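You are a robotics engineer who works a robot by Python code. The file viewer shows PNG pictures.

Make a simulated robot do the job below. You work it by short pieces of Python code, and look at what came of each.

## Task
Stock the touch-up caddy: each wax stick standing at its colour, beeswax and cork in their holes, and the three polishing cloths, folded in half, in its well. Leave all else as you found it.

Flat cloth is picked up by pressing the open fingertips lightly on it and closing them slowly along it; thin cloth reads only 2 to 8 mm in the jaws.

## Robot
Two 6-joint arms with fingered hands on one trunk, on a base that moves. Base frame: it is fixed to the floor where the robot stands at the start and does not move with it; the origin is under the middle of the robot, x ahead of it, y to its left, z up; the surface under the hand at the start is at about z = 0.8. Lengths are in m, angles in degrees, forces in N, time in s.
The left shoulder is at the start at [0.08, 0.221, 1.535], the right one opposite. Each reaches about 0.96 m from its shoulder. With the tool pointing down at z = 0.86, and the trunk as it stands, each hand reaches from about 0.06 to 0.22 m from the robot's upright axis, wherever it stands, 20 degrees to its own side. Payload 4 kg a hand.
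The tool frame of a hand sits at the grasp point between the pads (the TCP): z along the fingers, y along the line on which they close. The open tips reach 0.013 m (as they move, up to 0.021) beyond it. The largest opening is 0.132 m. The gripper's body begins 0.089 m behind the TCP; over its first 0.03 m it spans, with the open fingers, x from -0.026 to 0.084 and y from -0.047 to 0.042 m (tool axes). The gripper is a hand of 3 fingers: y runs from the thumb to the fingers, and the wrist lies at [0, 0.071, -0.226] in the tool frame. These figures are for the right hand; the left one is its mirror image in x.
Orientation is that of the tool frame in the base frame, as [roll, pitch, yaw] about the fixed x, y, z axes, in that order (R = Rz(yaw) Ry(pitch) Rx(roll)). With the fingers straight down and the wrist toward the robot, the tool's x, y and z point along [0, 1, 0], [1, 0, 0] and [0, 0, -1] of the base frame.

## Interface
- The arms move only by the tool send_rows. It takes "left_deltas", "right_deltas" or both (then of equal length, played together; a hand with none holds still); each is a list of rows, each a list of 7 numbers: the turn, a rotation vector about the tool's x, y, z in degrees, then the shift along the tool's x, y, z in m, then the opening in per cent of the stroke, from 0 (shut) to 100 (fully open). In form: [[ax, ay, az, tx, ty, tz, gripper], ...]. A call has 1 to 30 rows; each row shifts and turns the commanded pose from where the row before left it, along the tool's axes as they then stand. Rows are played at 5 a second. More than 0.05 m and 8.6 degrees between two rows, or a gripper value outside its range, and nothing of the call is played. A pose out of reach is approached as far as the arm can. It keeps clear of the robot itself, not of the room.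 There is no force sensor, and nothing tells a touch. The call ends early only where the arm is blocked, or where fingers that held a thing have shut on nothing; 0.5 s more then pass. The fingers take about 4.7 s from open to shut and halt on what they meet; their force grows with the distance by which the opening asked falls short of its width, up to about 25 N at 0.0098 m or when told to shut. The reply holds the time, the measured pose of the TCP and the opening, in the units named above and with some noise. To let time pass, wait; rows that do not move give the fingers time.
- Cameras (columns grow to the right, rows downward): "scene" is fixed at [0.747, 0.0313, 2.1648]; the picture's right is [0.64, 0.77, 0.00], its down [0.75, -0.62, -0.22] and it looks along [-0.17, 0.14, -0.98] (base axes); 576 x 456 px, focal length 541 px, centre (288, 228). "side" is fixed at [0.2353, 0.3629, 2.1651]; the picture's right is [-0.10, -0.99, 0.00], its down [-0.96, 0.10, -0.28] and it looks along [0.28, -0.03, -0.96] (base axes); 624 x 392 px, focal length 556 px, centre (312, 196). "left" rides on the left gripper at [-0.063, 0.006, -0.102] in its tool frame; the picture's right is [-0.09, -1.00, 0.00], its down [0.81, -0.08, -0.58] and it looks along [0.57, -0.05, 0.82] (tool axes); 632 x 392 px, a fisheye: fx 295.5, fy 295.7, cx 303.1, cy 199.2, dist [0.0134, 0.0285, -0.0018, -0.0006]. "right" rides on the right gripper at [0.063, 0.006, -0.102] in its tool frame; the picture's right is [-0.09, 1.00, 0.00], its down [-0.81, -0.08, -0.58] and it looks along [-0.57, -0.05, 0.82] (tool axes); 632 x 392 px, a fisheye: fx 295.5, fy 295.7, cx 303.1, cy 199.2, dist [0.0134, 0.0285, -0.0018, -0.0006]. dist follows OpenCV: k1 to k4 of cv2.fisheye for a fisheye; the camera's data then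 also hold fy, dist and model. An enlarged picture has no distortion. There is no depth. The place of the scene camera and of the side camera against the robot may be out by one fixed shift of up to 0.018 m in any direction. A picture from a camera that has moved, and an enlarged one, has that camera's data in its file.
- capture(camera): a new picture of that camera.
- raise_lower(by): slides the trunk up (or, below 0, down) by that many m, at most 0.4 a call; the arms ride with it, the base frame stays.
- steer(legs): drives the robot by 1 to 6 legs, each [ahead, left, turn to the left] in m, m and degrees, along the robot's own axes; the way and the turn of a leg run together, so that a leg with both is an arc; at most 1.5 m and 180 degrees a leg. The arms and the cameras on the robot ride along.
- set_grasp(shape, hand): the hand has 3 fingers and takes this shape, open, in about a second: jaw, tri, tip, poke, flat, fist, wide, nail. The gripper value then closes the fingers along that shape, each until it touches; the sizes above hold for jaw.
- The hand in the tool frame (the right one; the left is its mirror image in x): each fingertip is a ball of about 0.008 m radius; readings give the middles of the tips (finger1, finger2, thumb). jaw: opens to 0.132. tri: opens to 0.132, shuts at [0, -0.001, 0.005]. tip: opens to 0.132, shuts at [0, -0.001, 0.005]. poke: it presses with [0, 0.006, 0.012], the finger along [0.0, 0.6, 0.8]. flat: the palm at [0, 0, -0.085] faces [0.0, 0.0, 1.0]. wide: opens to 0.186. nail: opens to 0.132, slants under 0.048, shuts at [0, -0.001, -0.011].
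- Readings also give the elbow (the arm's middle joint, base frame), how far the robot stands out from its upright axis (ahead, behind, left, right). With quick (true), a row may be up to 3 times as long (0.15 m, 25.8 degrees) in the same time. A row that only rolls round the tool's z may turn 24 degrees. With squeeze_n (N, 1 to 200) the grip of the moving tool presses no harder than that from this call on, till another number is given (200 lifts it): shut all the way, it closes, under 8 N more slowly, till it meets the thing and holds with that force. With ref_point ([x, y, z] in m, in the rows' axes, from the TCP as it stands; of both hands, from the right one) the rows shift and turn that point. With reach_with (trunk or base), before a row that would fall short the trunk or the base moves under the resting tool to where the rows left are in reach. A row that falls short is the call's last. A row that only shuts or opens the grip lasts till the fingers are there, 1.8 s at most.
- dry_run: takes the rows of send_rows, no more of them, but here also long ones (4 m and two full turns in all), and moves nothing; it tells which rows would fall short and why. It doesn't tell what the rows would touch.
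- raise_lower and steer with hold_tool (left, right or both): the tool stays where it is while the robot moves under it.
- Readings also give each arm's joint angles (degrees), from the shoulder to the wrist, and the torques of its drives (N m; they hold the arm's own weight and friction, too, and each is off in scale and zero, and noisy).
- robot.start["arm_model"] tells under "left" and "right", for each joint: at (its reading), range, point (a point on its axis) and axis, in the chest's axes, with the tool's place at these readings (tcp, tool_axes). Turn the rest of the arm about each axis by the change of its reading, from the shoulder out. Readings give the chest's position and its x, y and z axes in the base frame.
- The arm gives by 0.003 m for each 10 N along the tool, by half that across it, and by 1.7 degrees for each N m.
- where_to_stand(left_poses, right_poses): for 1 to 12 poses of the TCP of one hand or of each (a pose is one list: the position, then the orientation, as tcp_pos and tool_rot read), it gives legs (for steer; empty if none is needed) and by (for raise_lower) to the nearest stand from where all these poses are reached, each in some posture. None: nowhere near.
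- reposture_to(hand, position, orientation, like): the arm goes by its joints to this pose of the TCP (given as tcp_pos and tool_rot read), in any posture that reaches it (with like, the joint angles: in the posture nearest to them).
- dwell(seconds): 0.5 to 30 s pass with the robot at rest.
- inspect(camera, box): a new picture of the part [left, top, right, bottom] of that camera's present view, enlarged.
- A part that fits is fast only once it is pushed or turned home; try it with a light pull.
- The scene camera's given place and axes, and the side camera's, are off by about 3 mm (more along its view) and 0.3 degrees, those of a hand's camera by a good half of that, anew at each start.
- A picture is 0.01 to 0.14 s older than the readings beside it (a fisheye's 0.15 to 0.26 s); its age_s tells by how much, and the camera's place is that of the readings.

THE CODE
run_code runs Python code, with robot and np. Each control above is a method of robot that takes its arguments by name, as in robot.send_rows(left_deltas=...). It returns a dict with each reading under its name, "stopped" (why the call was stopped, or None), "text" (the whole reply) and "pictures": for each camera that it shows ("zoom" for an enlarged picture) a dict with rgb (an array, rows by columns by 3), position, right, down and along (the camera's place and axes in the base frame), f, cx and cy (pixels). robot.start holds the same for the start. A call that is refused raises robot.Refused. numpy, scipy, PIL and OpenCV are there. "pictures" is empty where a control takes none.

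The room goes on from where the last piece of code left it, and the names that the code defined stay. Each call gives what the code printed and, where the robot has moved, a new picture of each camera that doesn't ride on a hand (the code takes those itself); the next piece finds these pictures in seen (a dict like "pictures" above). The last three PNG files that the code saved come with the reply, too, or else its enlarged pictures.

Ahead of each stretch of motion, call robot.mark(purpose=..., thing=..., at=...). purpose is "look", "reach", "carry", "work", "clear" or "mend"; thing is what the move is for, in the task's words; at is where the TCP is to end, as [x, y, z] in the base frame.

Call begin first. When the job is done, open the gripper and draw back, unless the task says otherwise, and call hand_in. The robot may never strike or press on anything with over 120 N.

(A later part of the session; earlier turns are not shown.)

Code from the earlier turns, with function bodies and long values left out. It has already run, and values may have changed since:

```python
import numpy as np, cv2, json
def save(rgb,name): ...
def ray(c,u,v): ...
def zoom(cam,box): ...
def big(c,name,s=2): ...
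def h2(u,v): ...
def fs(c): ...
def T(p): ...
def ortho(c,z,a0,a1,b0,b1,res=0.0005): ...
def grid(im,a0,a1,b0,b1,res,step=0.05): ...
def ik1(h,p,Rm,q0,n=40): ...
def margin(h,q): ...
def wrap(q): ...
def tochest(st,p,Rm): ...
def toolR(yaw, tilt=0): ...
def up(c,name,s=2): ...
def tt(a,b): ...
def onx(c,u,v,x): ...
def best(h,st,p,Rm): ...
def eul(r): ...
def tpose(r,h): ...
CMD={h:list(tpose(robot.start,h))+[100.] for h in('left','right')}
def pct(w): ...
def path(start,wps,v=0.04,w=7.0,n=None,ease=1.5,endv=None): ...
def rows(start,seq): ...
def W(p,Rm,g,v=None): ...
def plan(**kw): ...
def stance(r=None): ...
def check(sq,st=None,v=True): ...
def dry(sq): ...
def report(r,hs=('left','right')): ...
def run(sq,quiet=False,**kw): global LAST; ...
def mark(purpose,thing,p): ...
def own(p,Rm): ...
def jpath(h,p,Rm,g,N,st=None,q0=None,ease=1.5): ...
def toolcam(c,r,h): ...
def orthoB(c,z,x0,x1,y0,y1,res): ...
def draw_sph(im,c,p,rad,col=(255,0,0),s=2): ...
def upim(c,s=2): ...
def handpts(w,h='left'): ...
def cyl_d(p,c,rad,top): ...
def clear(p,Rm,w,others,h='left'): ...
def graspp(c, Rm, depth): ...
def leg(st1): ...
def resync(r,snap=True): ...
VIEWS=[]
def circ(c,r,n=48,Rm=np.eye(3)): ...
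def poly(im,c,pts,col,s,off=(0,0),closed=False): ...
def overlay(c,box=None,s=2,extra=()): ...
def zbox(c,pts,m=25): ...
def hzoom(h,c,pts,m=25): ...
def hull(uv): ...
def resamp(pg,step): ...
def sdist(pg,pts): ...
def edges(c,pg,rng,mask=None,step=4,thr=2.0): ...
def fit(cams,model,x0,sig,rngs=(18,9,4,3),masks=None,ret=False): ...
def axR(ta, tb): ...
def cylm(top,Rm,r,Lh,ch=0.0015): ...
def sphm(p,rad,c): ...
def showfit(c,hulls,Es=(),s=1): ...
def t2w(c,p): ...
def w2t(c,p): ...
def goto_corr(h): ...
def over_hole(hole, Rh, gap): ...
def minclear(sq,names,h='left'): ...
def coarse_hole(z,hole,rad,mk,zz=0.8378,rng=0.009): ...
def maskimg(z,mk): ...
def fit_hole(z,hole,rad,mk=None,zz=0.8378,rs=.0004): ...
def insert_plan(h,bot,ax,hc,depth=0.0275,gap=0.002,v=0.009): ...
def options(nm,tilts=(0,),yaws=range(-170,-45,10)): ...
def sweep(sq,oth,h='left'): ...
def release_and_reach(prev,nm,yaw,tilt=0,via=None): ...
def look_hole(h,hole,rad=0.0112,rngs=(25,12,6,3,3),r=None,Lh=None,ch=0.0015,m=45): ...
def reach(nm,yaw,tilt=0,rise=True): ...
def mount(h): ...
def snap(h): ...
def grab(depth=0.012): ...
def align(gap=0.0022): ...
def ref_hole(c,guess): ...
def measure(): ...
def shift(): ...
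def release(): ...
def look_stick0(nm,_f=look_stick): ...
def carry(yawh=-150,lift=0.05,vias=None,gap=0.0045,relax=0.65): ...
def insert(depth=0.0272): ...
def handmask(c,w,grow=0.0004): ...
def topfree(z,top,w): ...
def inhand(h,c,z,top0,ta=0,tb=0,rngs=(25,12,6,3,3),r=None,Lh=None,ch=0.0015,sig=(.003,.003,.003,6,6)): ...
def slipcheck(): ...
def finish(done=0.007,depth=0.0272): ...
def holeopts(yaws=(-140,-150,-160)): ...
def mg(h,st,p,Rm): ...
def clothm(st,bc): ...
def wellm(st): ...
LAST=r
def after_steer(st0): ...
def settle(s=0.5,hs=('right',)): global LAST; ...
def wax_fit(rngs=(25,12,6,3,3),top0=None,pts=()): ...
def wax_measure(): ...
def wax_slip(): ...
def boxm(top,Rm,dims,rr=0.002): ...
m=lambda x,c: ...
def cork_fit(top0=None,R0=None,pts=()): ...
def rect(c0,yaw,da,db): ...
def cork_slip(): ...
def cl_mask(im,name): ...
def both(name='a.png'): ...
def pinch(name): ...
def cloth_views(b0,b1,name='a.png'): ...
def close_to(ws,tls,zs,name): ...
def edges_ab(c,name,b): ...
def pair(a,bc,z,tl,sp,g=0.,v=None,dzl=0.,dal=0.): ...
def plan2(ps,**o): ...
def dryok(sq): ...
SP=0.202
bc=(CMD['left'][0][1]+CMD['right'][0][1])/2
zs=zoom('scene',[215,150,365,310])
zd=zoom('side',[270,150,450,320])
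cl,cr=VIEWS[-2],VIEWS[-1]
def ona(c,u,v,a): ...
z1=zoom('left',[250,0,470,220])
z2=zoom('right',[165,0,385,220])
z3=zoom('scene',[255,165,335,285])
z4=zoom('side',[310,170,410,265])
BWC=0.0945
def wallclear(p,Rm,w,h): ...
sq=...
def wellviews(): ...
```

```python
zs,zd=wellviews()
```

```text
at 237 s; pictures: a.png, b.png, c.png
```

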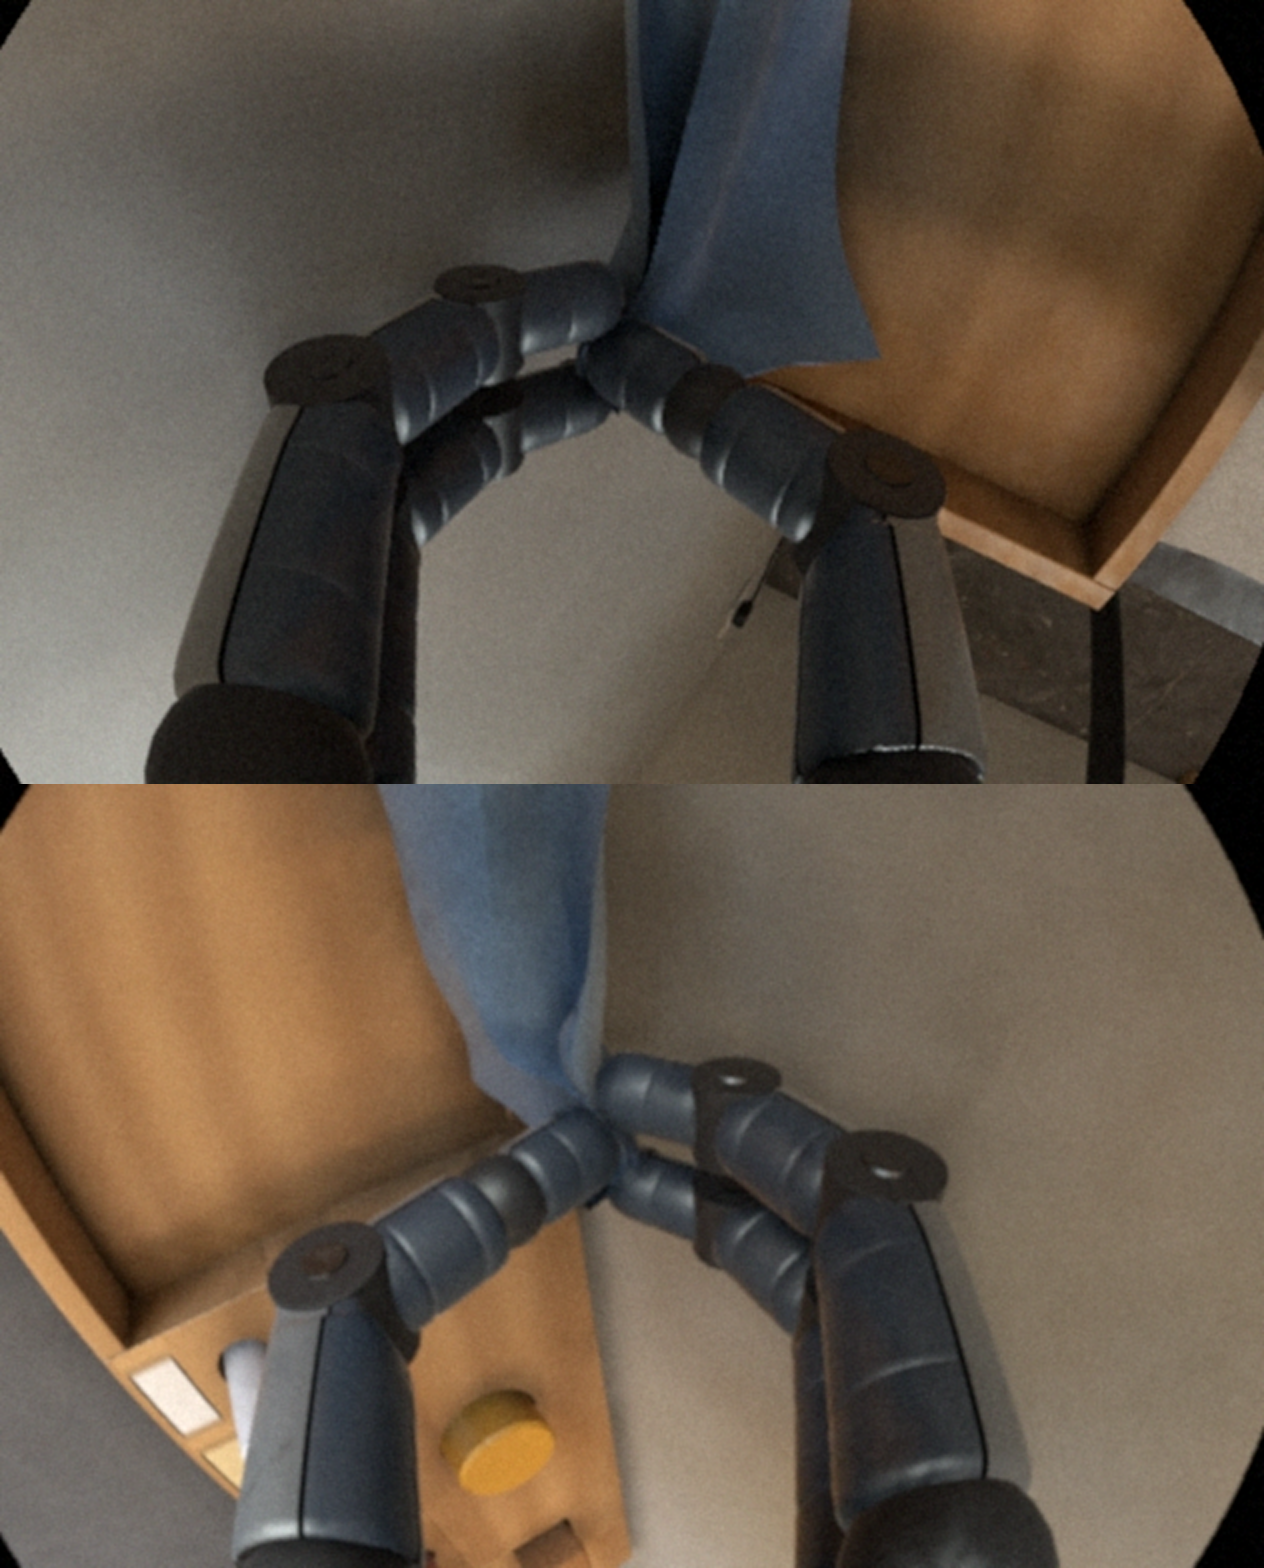

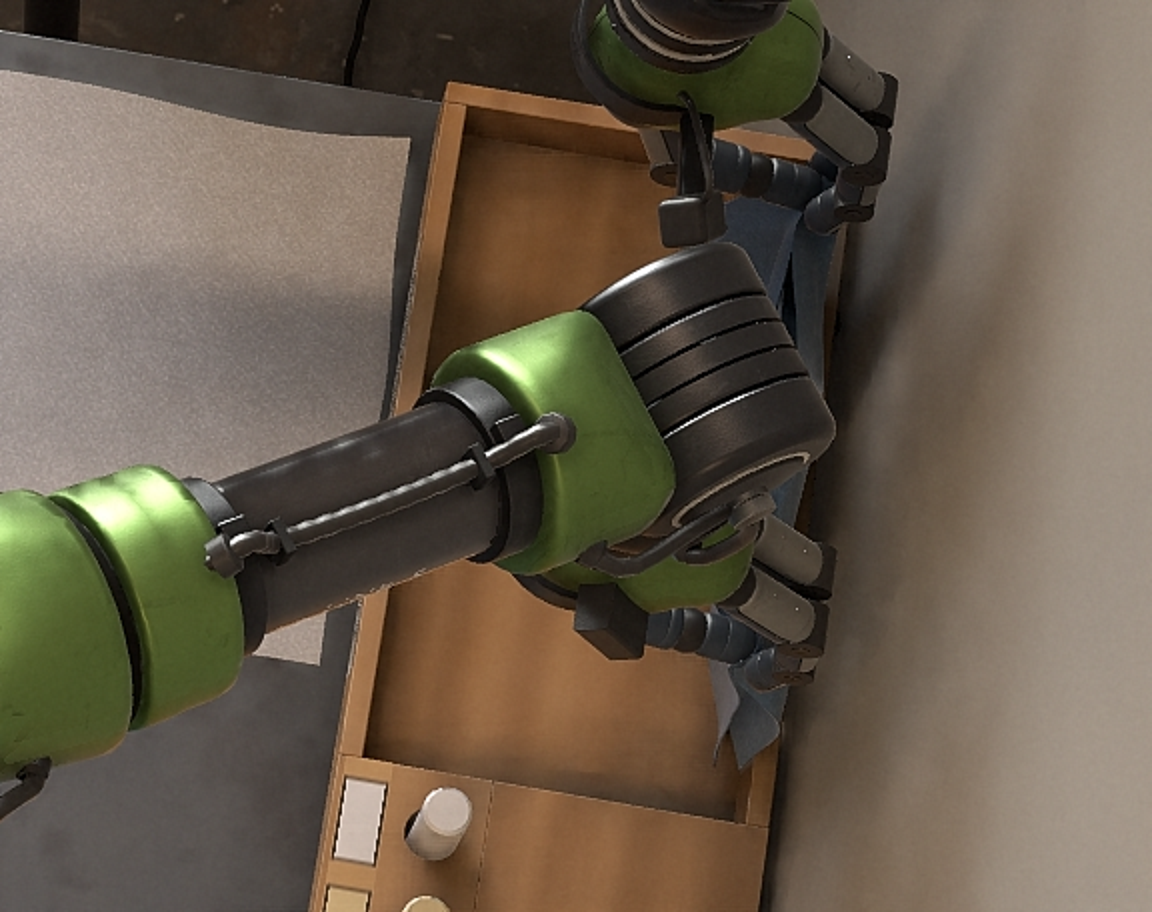

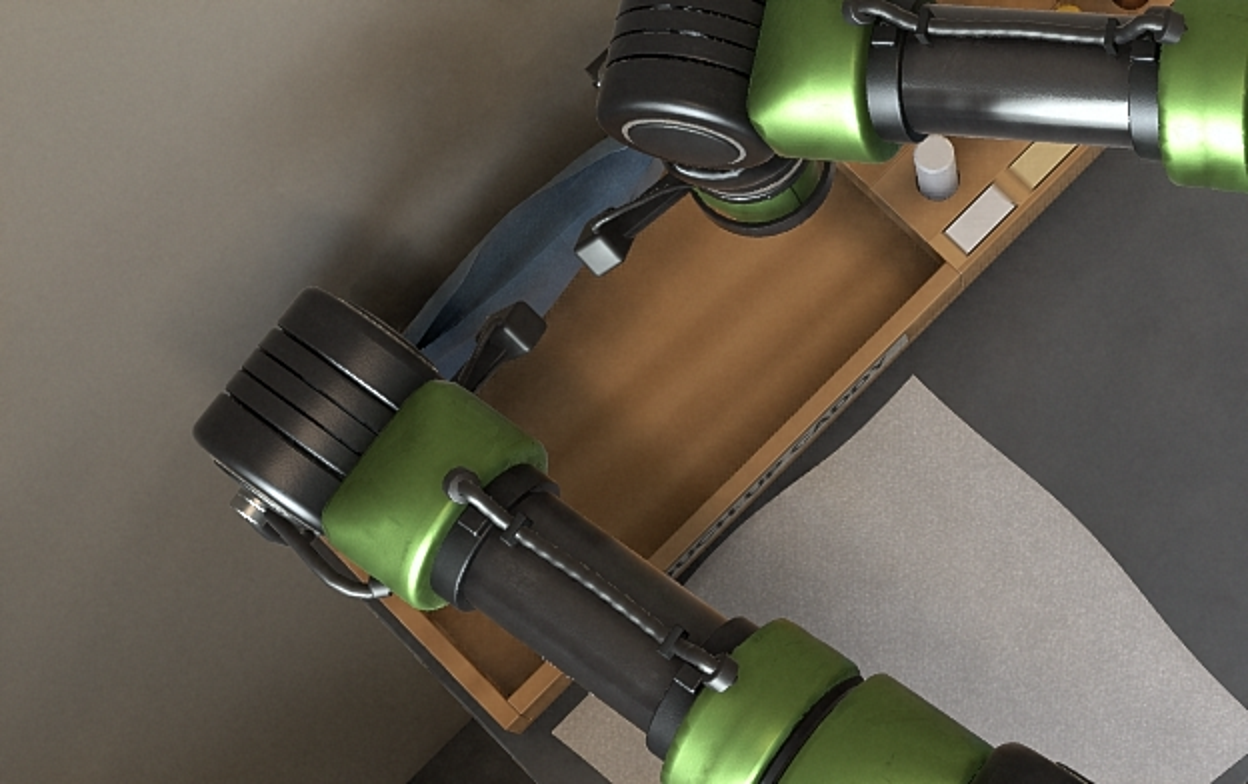

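```python
ps=[pair(.803,BWC,.908,33,SP,dzl=-.008),pair(.778,BWC,.897,28,SP,dzl=-.008),pair(.752,BWC,.880,22,SP,dzl=-.006)]
sq=plan2(ps,v=0.06);check(sq);print(dryok(sq))
print([round(wallclear(p,R_,0.008,'left'),3) for p,R_,g in sq['left']])
```

```text
left 4 margins [26, 22, 19, 18] end [  9.  11.  68.  -3. -97.  -9.]
right 4 margins [35, 32, 31, 30] end [-36.  31.  39.  11. -85.  34.]
True
Traceback (most recent call last):
  File "code85", line 3, in <module>
    print([round(wallclear(p,R_,0.008,'left'),3) for p,R_,g in sq['left']])
           ~~~~~^^^^^^^^^^^^^^^^^^^^^^^^^^^^^^^^
TypeError: type tuple doesn't define __round__ method
at 239 s; pictures: scene, side
```

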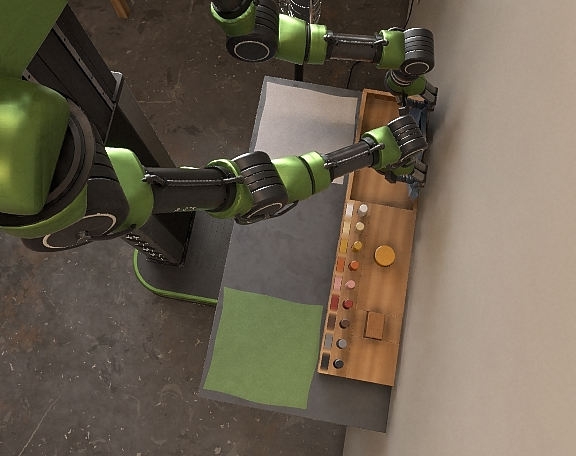

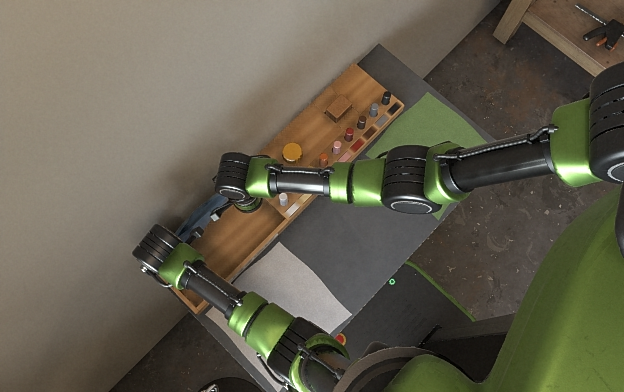

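```python
sq=plan2(ps,v=0.010);check(sq);print(dryok(sq))
for p,R_,g in sq['left']: print(np.round(p,3),wallclear(p,R_,0.008,'left'))
```

```text
left 10 margins [27, 27, 26, 25, 23, 22, 21, 20, 19, 18] end [  9.  11.  68.  -3. -97.  -9.]
right 10 margins [35, 35, 35, 34, 33, 32, 31, 31, 30, 30] end [-36.  31.  39.  11. -85.  34.]
True
[0.815 0.196 0.91 ] (94, 8)
[0.809 0.196 0.904] (86, 14)
[0.802 0.196 0.899] (78, 21)
[0.794 0.196 0.895] (71, 28)
[0.785 0.196 0.892] (65, 35)
[0.777 0.196 0.889] (58, 42)
[0.769 0.196 0.884] (52, 48)
[0.761 0.196 0.88 ] (46, 54)
[0.755 0.196 0.876] (41, 57)
[0.752 0.196 0.874] (40, 57)
at 241 s; pictures: scene, side
```

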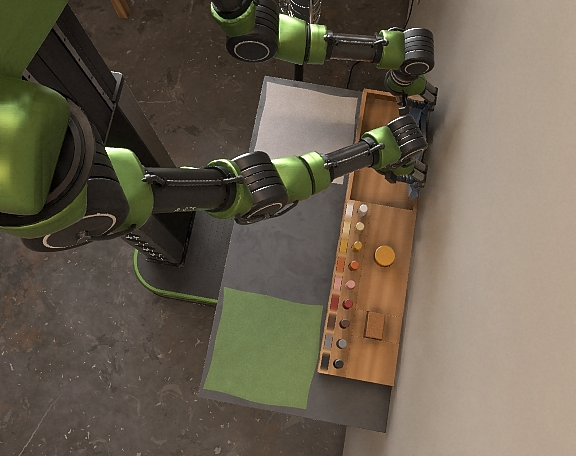

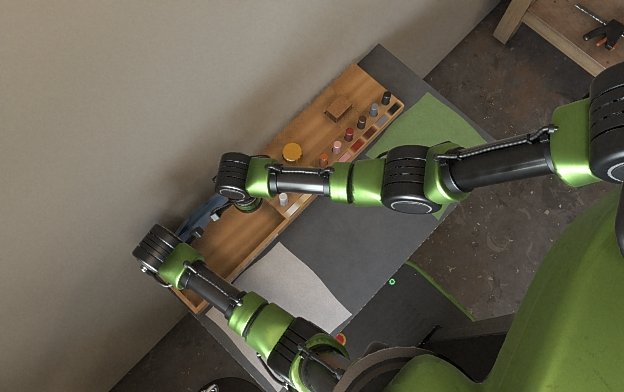

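```python
mark('carry','blue polishing cloth',[.752,BWC,.877]);run(sq);settle(0.5,('left','right'));zs,zd=wellviews()
```

```text
left [0.7521 0.1937 0.8741] err mm [ 0.1 -1.8  0.1] deg [-0.   -0.1  -0.16] w 0.0068 q [9.2, 9.9, 0.0, 69.9, -3.0, -97.3, -9.4]
right [ 0.7514 -0.0066  0.8777] err mm [-0.6 -0.1 -2.3] deg [-0.4  -0.1  -0.06] w 0.0071 q [-36.3, 29.4, 0.0, 41.1, 10.3, -85.2, 34.2]
t 243.8 stopped None stance [ 0.2254 -0.0967  0.1427  1.5725]
left [0.7521 0.1938 0.874 ] err mm [ 0.1 -1.7  0. ] deg [-0.   -0.1  -0.16] w 0.0068 q [9.2, 9.9, 0.0, 69.8, -3.0, -97.3, -9.4]
right [ 0.7513 -0.0067  0.8777] err mm [-0.7 -0.2 -2.3] deg [-0.4  -0.1  -0.06] w 0.0071 q [-36.3, 29.4, 0.0, 41.2, 10.3, -85.3, 34.2]
t 244.3 stopped None stance [ 0.2254 -0.0967  0.1427  1.5725]
at 246 s; pictures: scene, side, a.png, b.png, c.png
```

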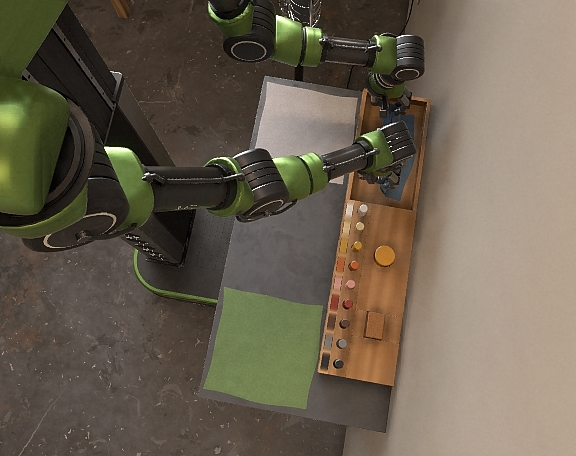

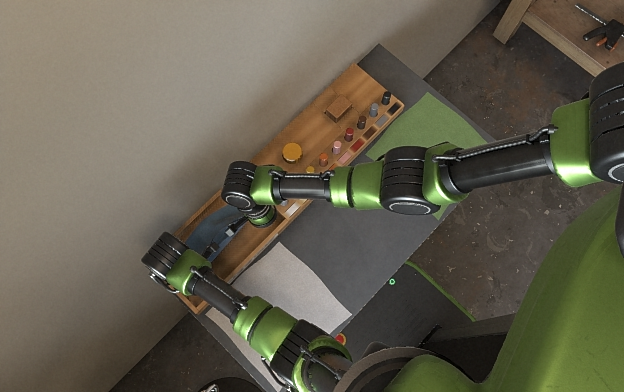

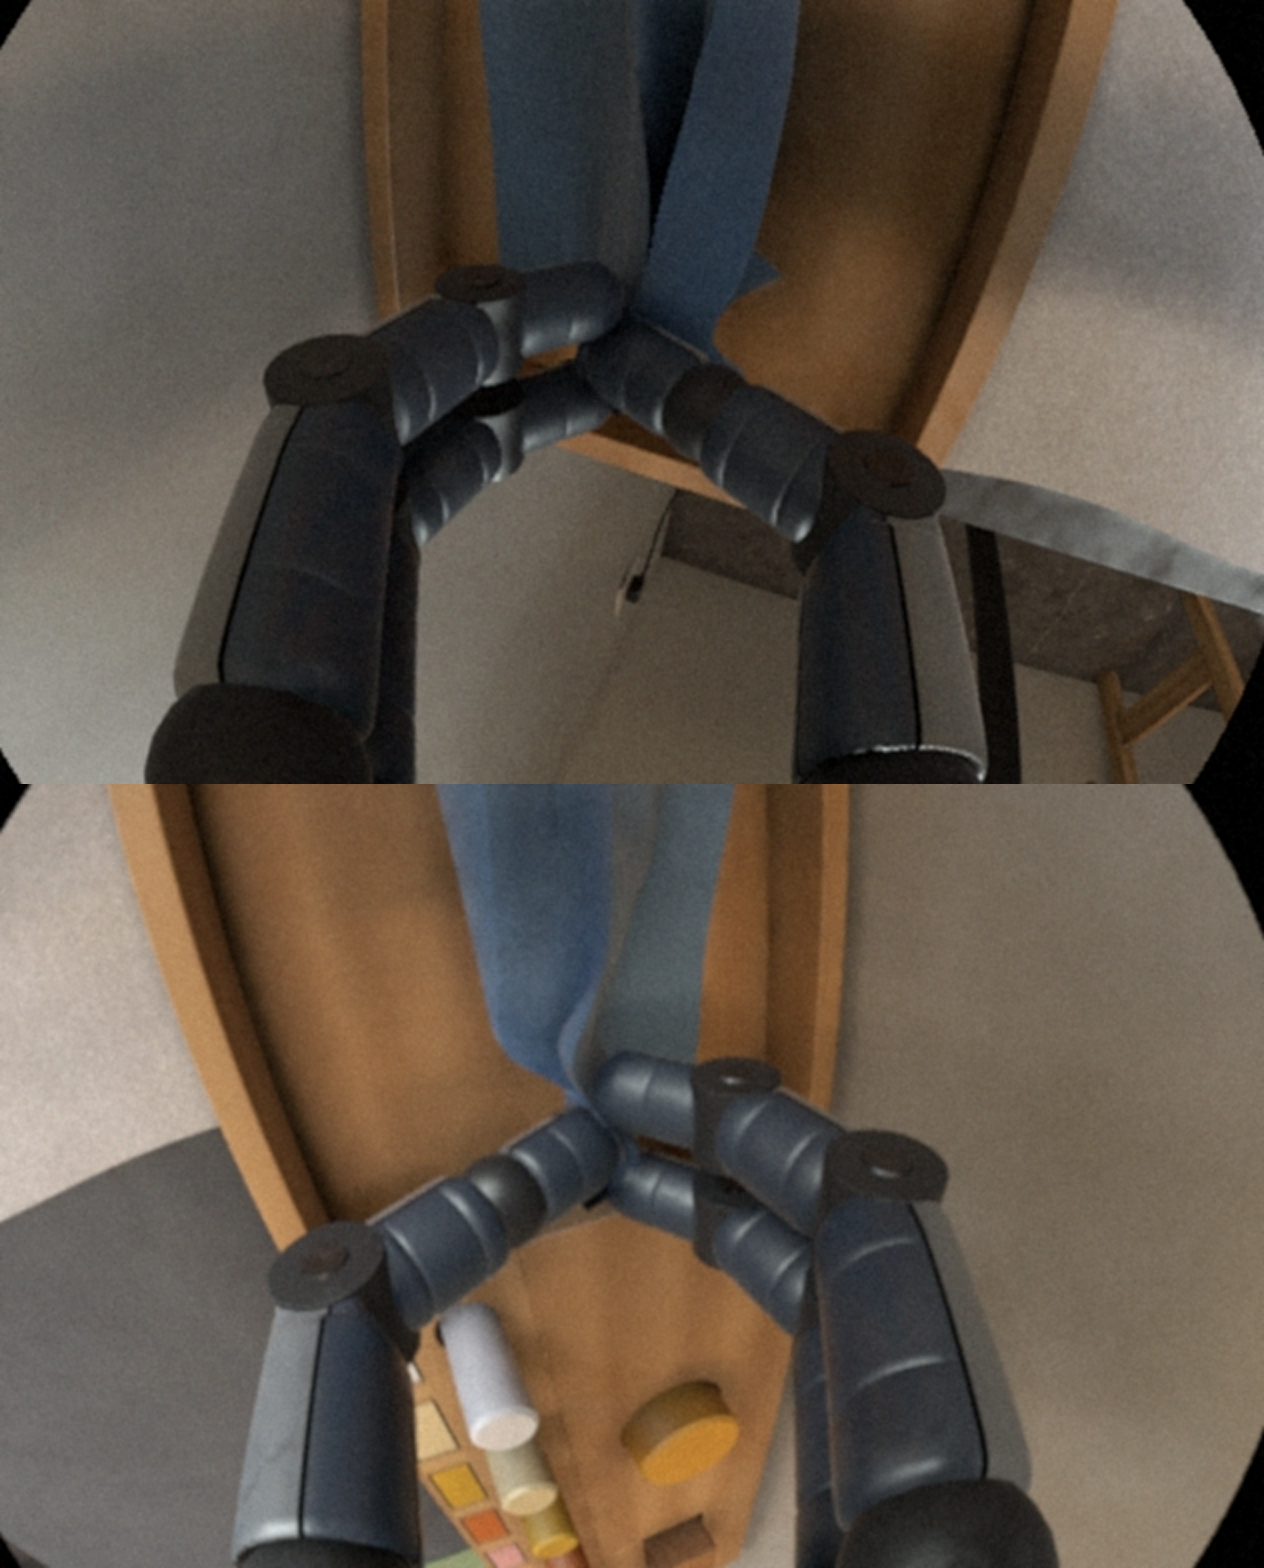

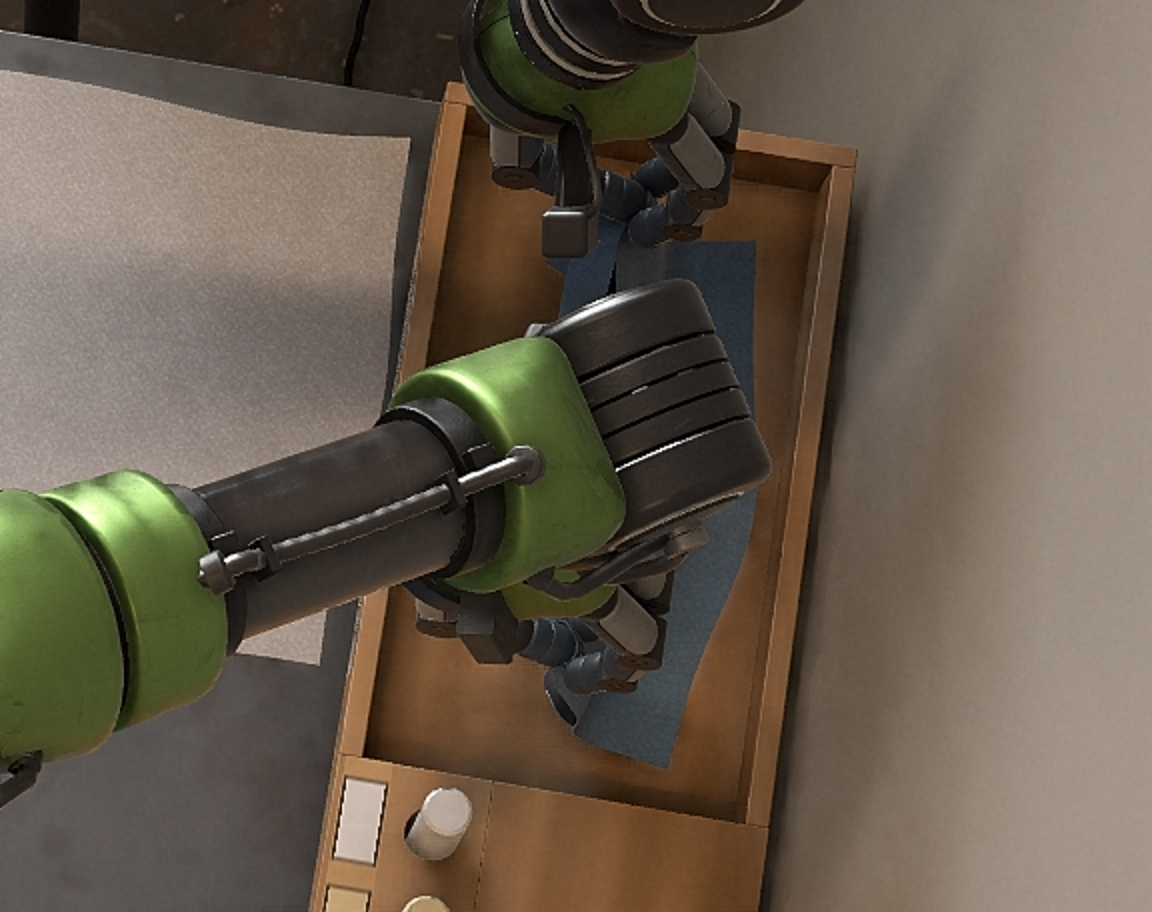

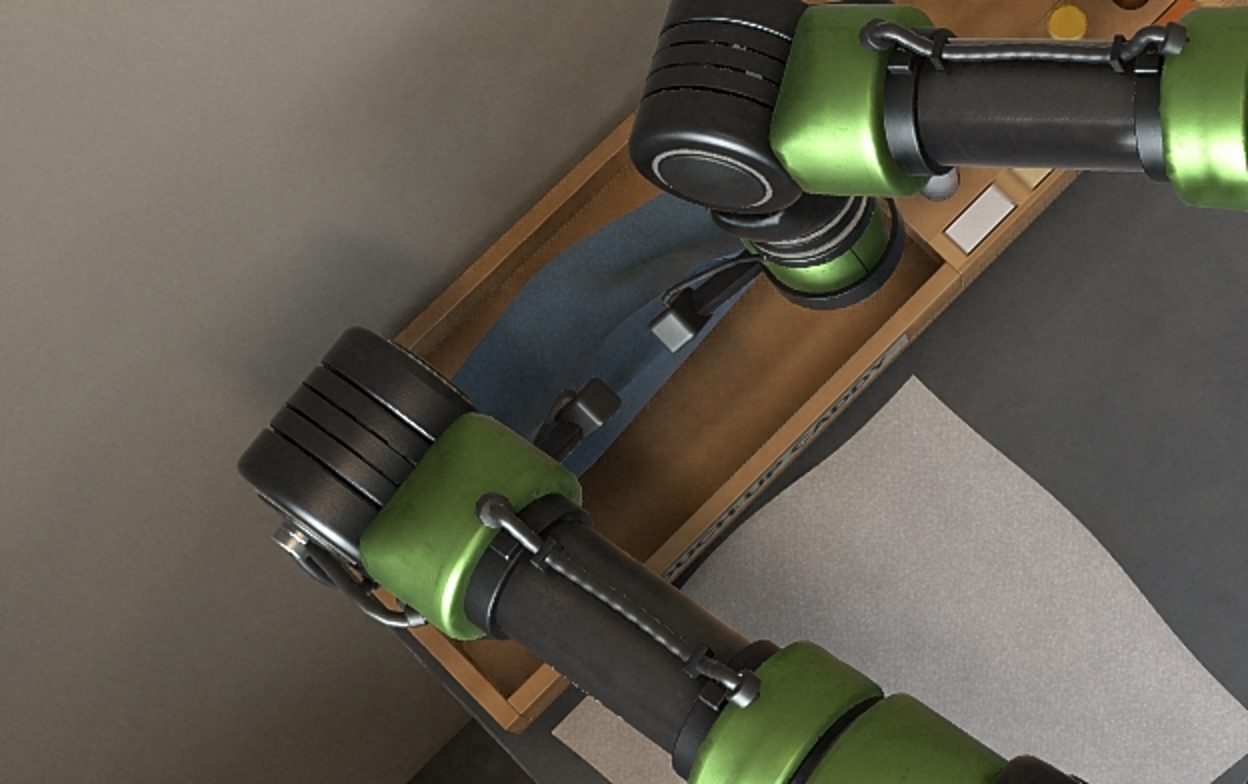

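```python
cl=snap('left');cr=snap('right')
zl=zoom('left',[260,0,460,220]);big(zl,'a.png')
bx=(0.66,0.86,-0.07,0.26)
o=[grid(ortho(c,0.811,*bx,0.0004),*bx,0.0004,0.02) for c in (fs(zs),cl)]
save(np.vstack(o),'b.png')
```

```text
at 248 s; pictures: a.png, b.png
```

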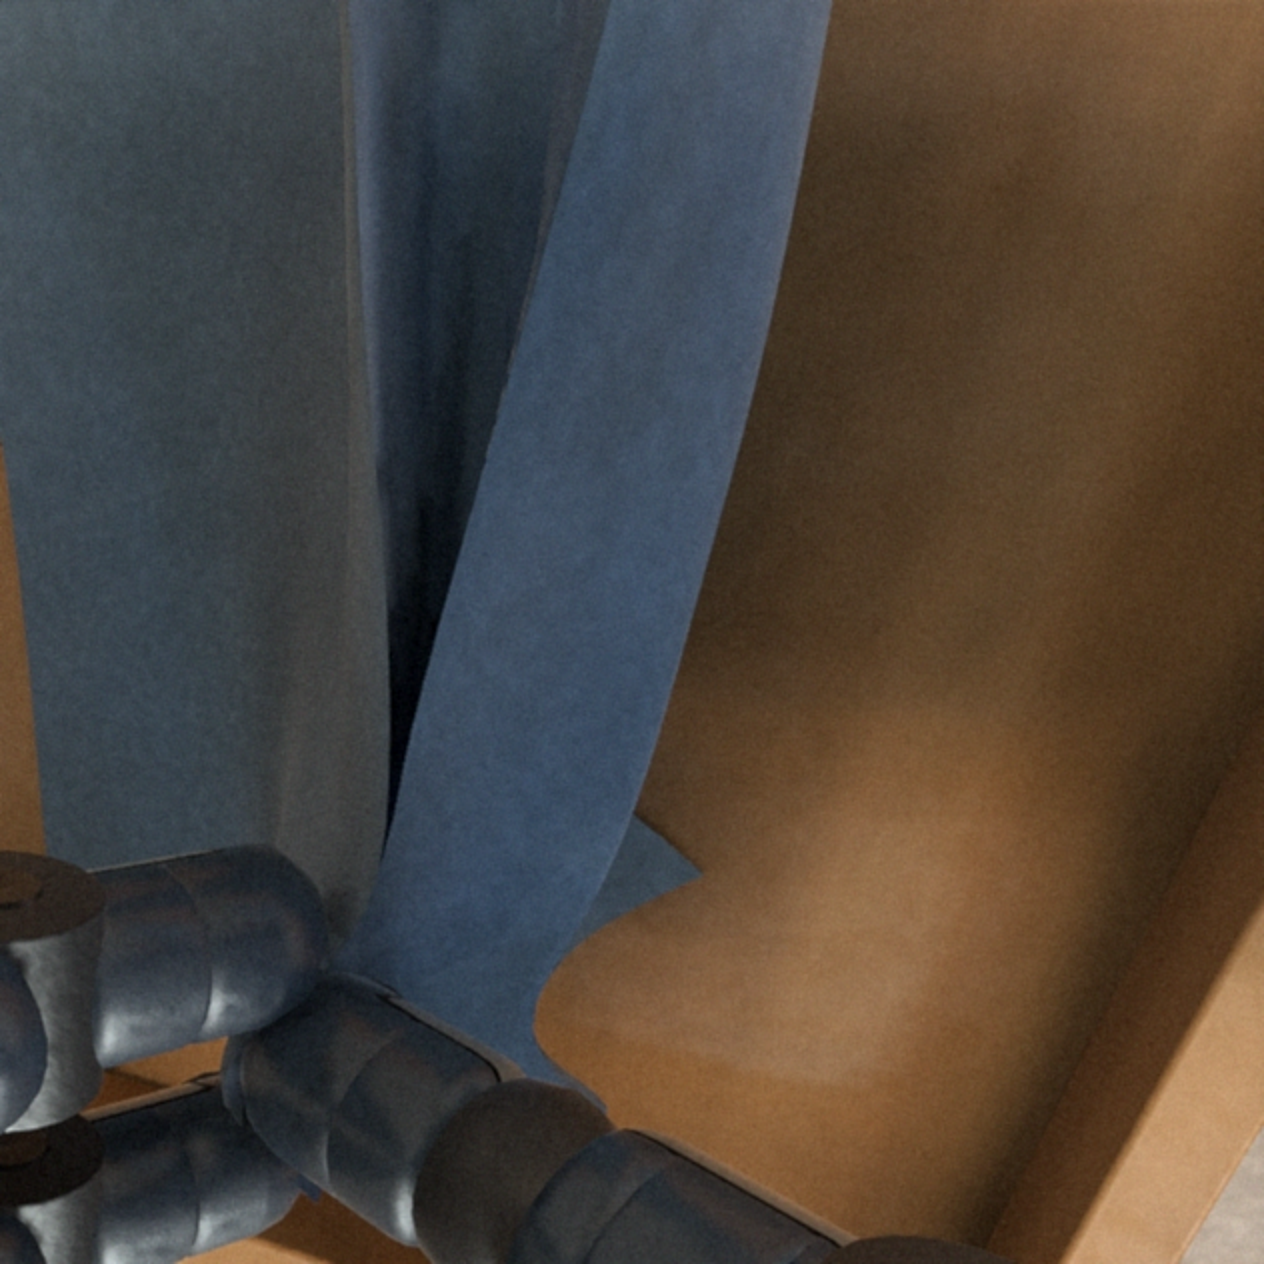

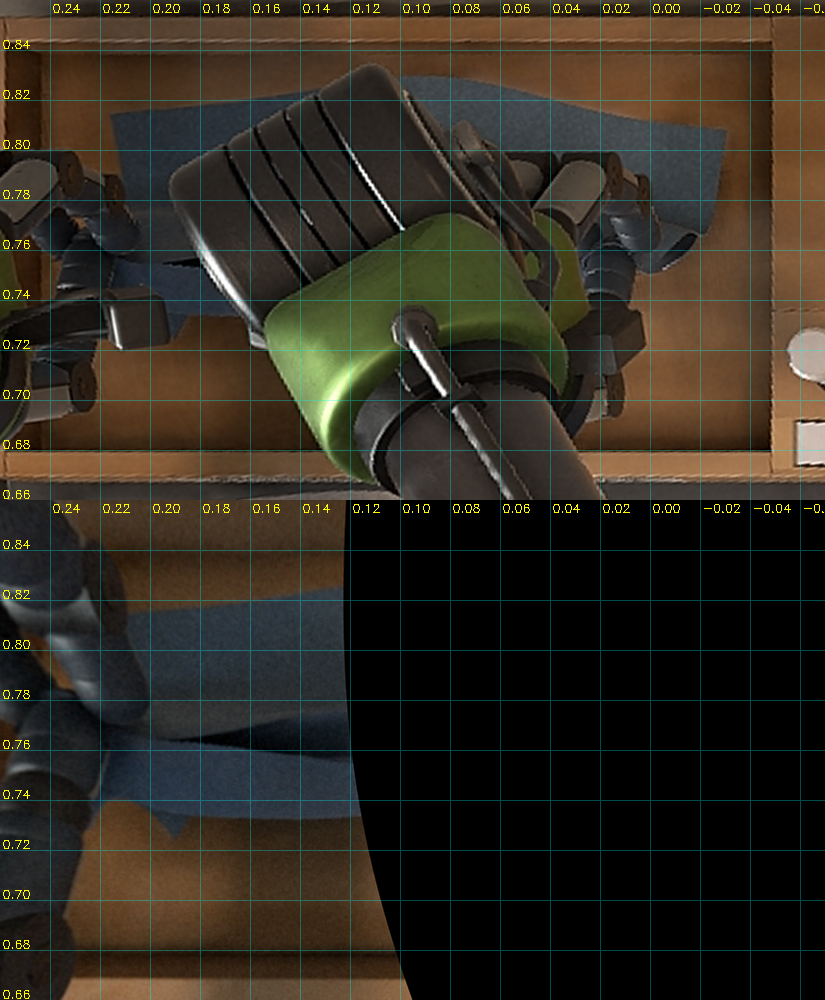

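```python
ps=[pair(.742,BWC,.915,25,SP,dzl=-.006),pair(.715,BWC,.955,28,SP,dzl=-.006),pair(.665,BWC,.958,30,SP,dzl=-.006),pair(.635,BWC,.940,30,SP,dzl=-.006),pair(.630,BWC,.922,30,SP,dzl=-.006)]
sq=plan2(ps,v=0.018);check(sq);print(dryok(sq))
ps2=[pair(.665,BWC,.908,30,SP,dzl=-.004),pair(.71,BWC,.885,31,SP,dzl=-.002),pair(.76,BWC,.865,33,SP),pair(.808,BWC,.848,35,SP)]
sv={h:list(CMD[h]) for h in CMD}
for h in CMD: CMD[h]=list(sq[h][-1])
sq2=plan2(ps2,v=0.012)
for h in CMD: CMD[h]=sv[h]
check({h:sq[h]+sq2[h] for h in sq})
for p,R_,g in sq2['left']: print(np.round(p,3),wallclear(p,R_,0.008,'left'))
for a in (.804,.808,.812):
  for w in (.008,.02,.03): print(a,w,wallclear(np.array([a,.19,.848]),toolR(0,35),w,'left'),wallclear(np.array([a,.19,.848]),toolR(0,40),w,'left'))
```

```text
left 12 margins [18, 16, 14, 11, 10, 10, 11, 11, 12, 14, 17, 18] end [ 15. -14. 101.  -3. -97. -15.]
right 12 margins [29, 25, 22, 18, 16, 15, 15, 15, 15, 17, 19, 21] end [-48.   6.  82.   8. -94.  49.]
True
left 30 margins [18, 16, 14, 11, 10, 10, 11, 11, 12, 14, 17, 18, 18, 18, 19, 19, 20, 21, 22, 24, 25, 26, 28, 29, 31, 33, 34, 36, 38, 39] end [  9.  14.  57.  -1. -76.  -9.]
right 30 margins [29, 25, 22, 18, 16, 15, 15, 15, 15, 17, 19, 21, 21, 22, 23, 24, 25, 26, 28, 30, 32, 34, 36, 38, 40, 35, 28, -99, -99, -99] end [-36.  43.   8.   3. -55.  34.]
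[0.634 0.196 0.915] (71, 187)
[0.644 0.196 0.912] (63, 177)
[0.655 0.196 0.908] (55, 166)
[0.666 0.196 0.904] (48, 155)
[0.676 0.196 0.899] (43, 145)
[0.686 0.196 0.894] (38, 135)
[0.697 0.196 0.889] (34, 124)
[0.707 0.196 0.884] (31, 114)
[0.718 0.196 0.88 ] (29, 104)
[0.729 0.196 0.876] (27, 93)
[0.74  0.196 0.872] (25, 82)
[0.751 0.196 0.868] (23, 71)
[0.762 0.196 0.864] (25, 61)
[0.773 0.196 0.861] (31, 50)
[0.783 0.196 0.857] (38, 39)
[0.794 0.196 0.853] (47, 29)
[0.804 0.196 0.849] (55, 19)
[0.808 0.196 0.848] (57, 15)
0.804 0.008 (54, 19) (50, 21)
0.804 0.02 (52, 17) (48, 19)
0.804 0.03 (49, 15) (46, 18)
0.808 0.008 (57, 15) (53, 17)
0.808 0.02 (55, 13) (51, 15)
0.808 0.03 (53, 11) (49, 14)
0.812 0.008 (61, 11) (57, 13)
0.812 0.02 (59, 9) (55, 11)
0.812 0.03 (57, 7) (53, 10)
at 248 s; pictures: scene, side
```

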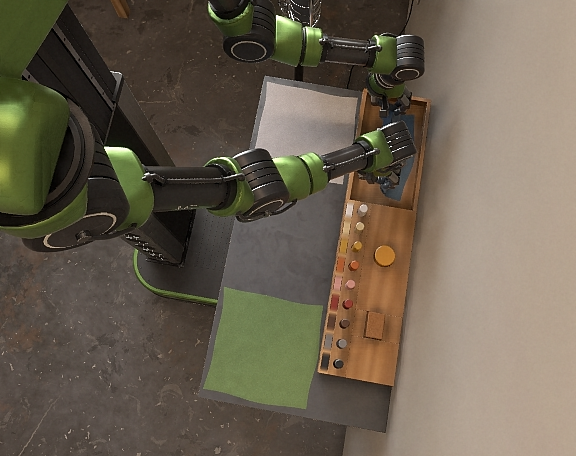

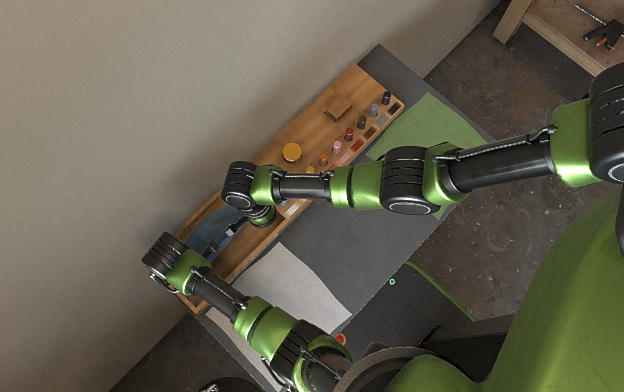

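```python
st=stance();print(st)
for tl in (20,25,30,35):
    am=max(a for a in np.arange(.74,.83,.002) if wallclear(np.array([a,.19,.845]),toolR(0,tl),.022,'left')[1]>=9)
    out=[]
    for cz in (1.5725,1.56,1.55,1.54,1.53):
        s_=np.array(st,float);s_[3]=cz
        q,ok=ik1('right',*tochest(s_,np.array([am,-.0065,.845]),toolR(0,tl)),np.array(LAST['right_joint angles'],float))
        out.append((cz,ok,round(q[3]),round(margin('right',q))))
    print(tl,round(am,3),out)
s_=np.array(st,float);s_[3]=1.54
check({h:sq[h]+sq2[h] for h in sq},st=s_)
print(robot.dry_run(**{h+'_deltas':rows(CMD[h],(sq[h]+sq2[h])[:30]) for h in sq})['text'])
```

```text
(np.float64(0.22535743767803443), np.float64(-0.09674458787545079), np.float64(0.1427272990655979), 1.5725)
20 0.792 [(1.5725, False, -16, -18), (1.56, False, -16, -18), (1.55, False, -15, -17), (1.54, False, 9, 7), (1.53, False, 25, 23)]
25 0.806 [(1.5725, False, -16, -18), (1.56, False, 39, 32), (1.55, False, -14, -16), (1.54, False, -12, -14), (1.53, False, -2, -4)]
30 0.808 [(1.5725, False, 40, 38), (1.56, False, -13, -15), (1.55, False, 19, 17), (1.54, True, 16, 14), (1.53, True, 28, 26)]
35 0.81 [(1.5725, False, -14, -16), (1.56, False, 2, 0), (1.55, True, 19, 17), (1.54, True, 29, 27), (1.53, True, 35, 33)]
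Traceback (most recent call last):
  File "code90", line 11, in <module>
    check({h:sq[h]+sq2[h] for h in sq},st=s_)
    ~~~~~^^^^^^^^^^^^^^^^^^^^^^^^^^^^^^^^^^^^
  File "code12", line 40, in check
    st=st or stance()
       ^^^^^^^^^^^^^^
ValueError: The truth value of an array with more than one element is ambiguous. Use a.any() or a.all()
at 248 s; pictures: none, as the robot has not moved
```

```python
ps=[pair(.742,BWC,.915,26,SP,dzl=-.006),pair(.715,BWC,.953,30,SP,dzl=-.006),pair(.67,BWC,.962,33,SP,dzl=-.006),pair(.630,BWC,.962,35,SP,dzl=-.006)]
sq=plan2(ps,v=0.018);check(sq);assert dryok(sq)
mark('mend','blue polishing cloth',[.63,BWC,.92]);run(sq)
z0=stance()[3];LAST=robot.raise_lower(by=-0.04);dz=stance()[3]-z0;print(dz,LAST['stopped'])
for h in CMD: CMD[h][0]=CMD[h][0]+[0,0,dz]
settle(0.5,('left','right'))
both('a.png');zs=zoom('scene',[305,75,425,225]);zd=zoom('side',[155,175,325,335]);big(zs,'b.png');big(zd,'c.png')
```

```text
left 11 margins [18, 16, 15, 13, 12, 12, 13, 14, 16, 17, 18] end [ 16. -18. 110.  -1. -97. -16.]
right 11 margins [29, 25, 23, 20, 18, 17, 17, 17, 17, 18, 18] end [-51.   3.  91.   4. -97.  51.]
left [0.6307 0.1939 0.9557] err mm [ 0.7 -1.6 -0.3] deg [ 0.2  -0.   -0.26] w 0.0068 q [15.4, -18.1, 0.0, 110.7, -1.6, -97.3, -15.8]
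right [ 0.6293 -0.0061  0.9602] err mm [-0.7  0.4 -1.8] deg [-0.2   0.1  -0.06] w 0.0071 q [-51.1, 3.0, 0.0, 91.0, 3.9, -97.3, 51.6]
t 250.9 stopped None stance [ 0.2254 -0.0967  0.1427  1.5725]
-0.03960000000000008 None
left [0.6298 0.1938 0.916 ] err mm [-0.2 -1.7 -0.4] deg [ 0.2  -0.   -0.26] w 0.0068 q [15.4, -18.2, 0.0, 110.7, -1.6, -97.2, -15.8]
right [ 0.6293 -0.0065  0.9201] err mm [-0.7  0.  -2.3] deg [-0.2   0.2  -0.06] w 0.0071 q [-51.0, 3.0, 0.0, 91.0, 3.9, -97.2, 51.5]
t 252.5 stopped None stance [ 0.2254 -0.0967  0.1427  1.5329]
at 254 s; pictures: scene, side, a.png, b.png, c.png
```

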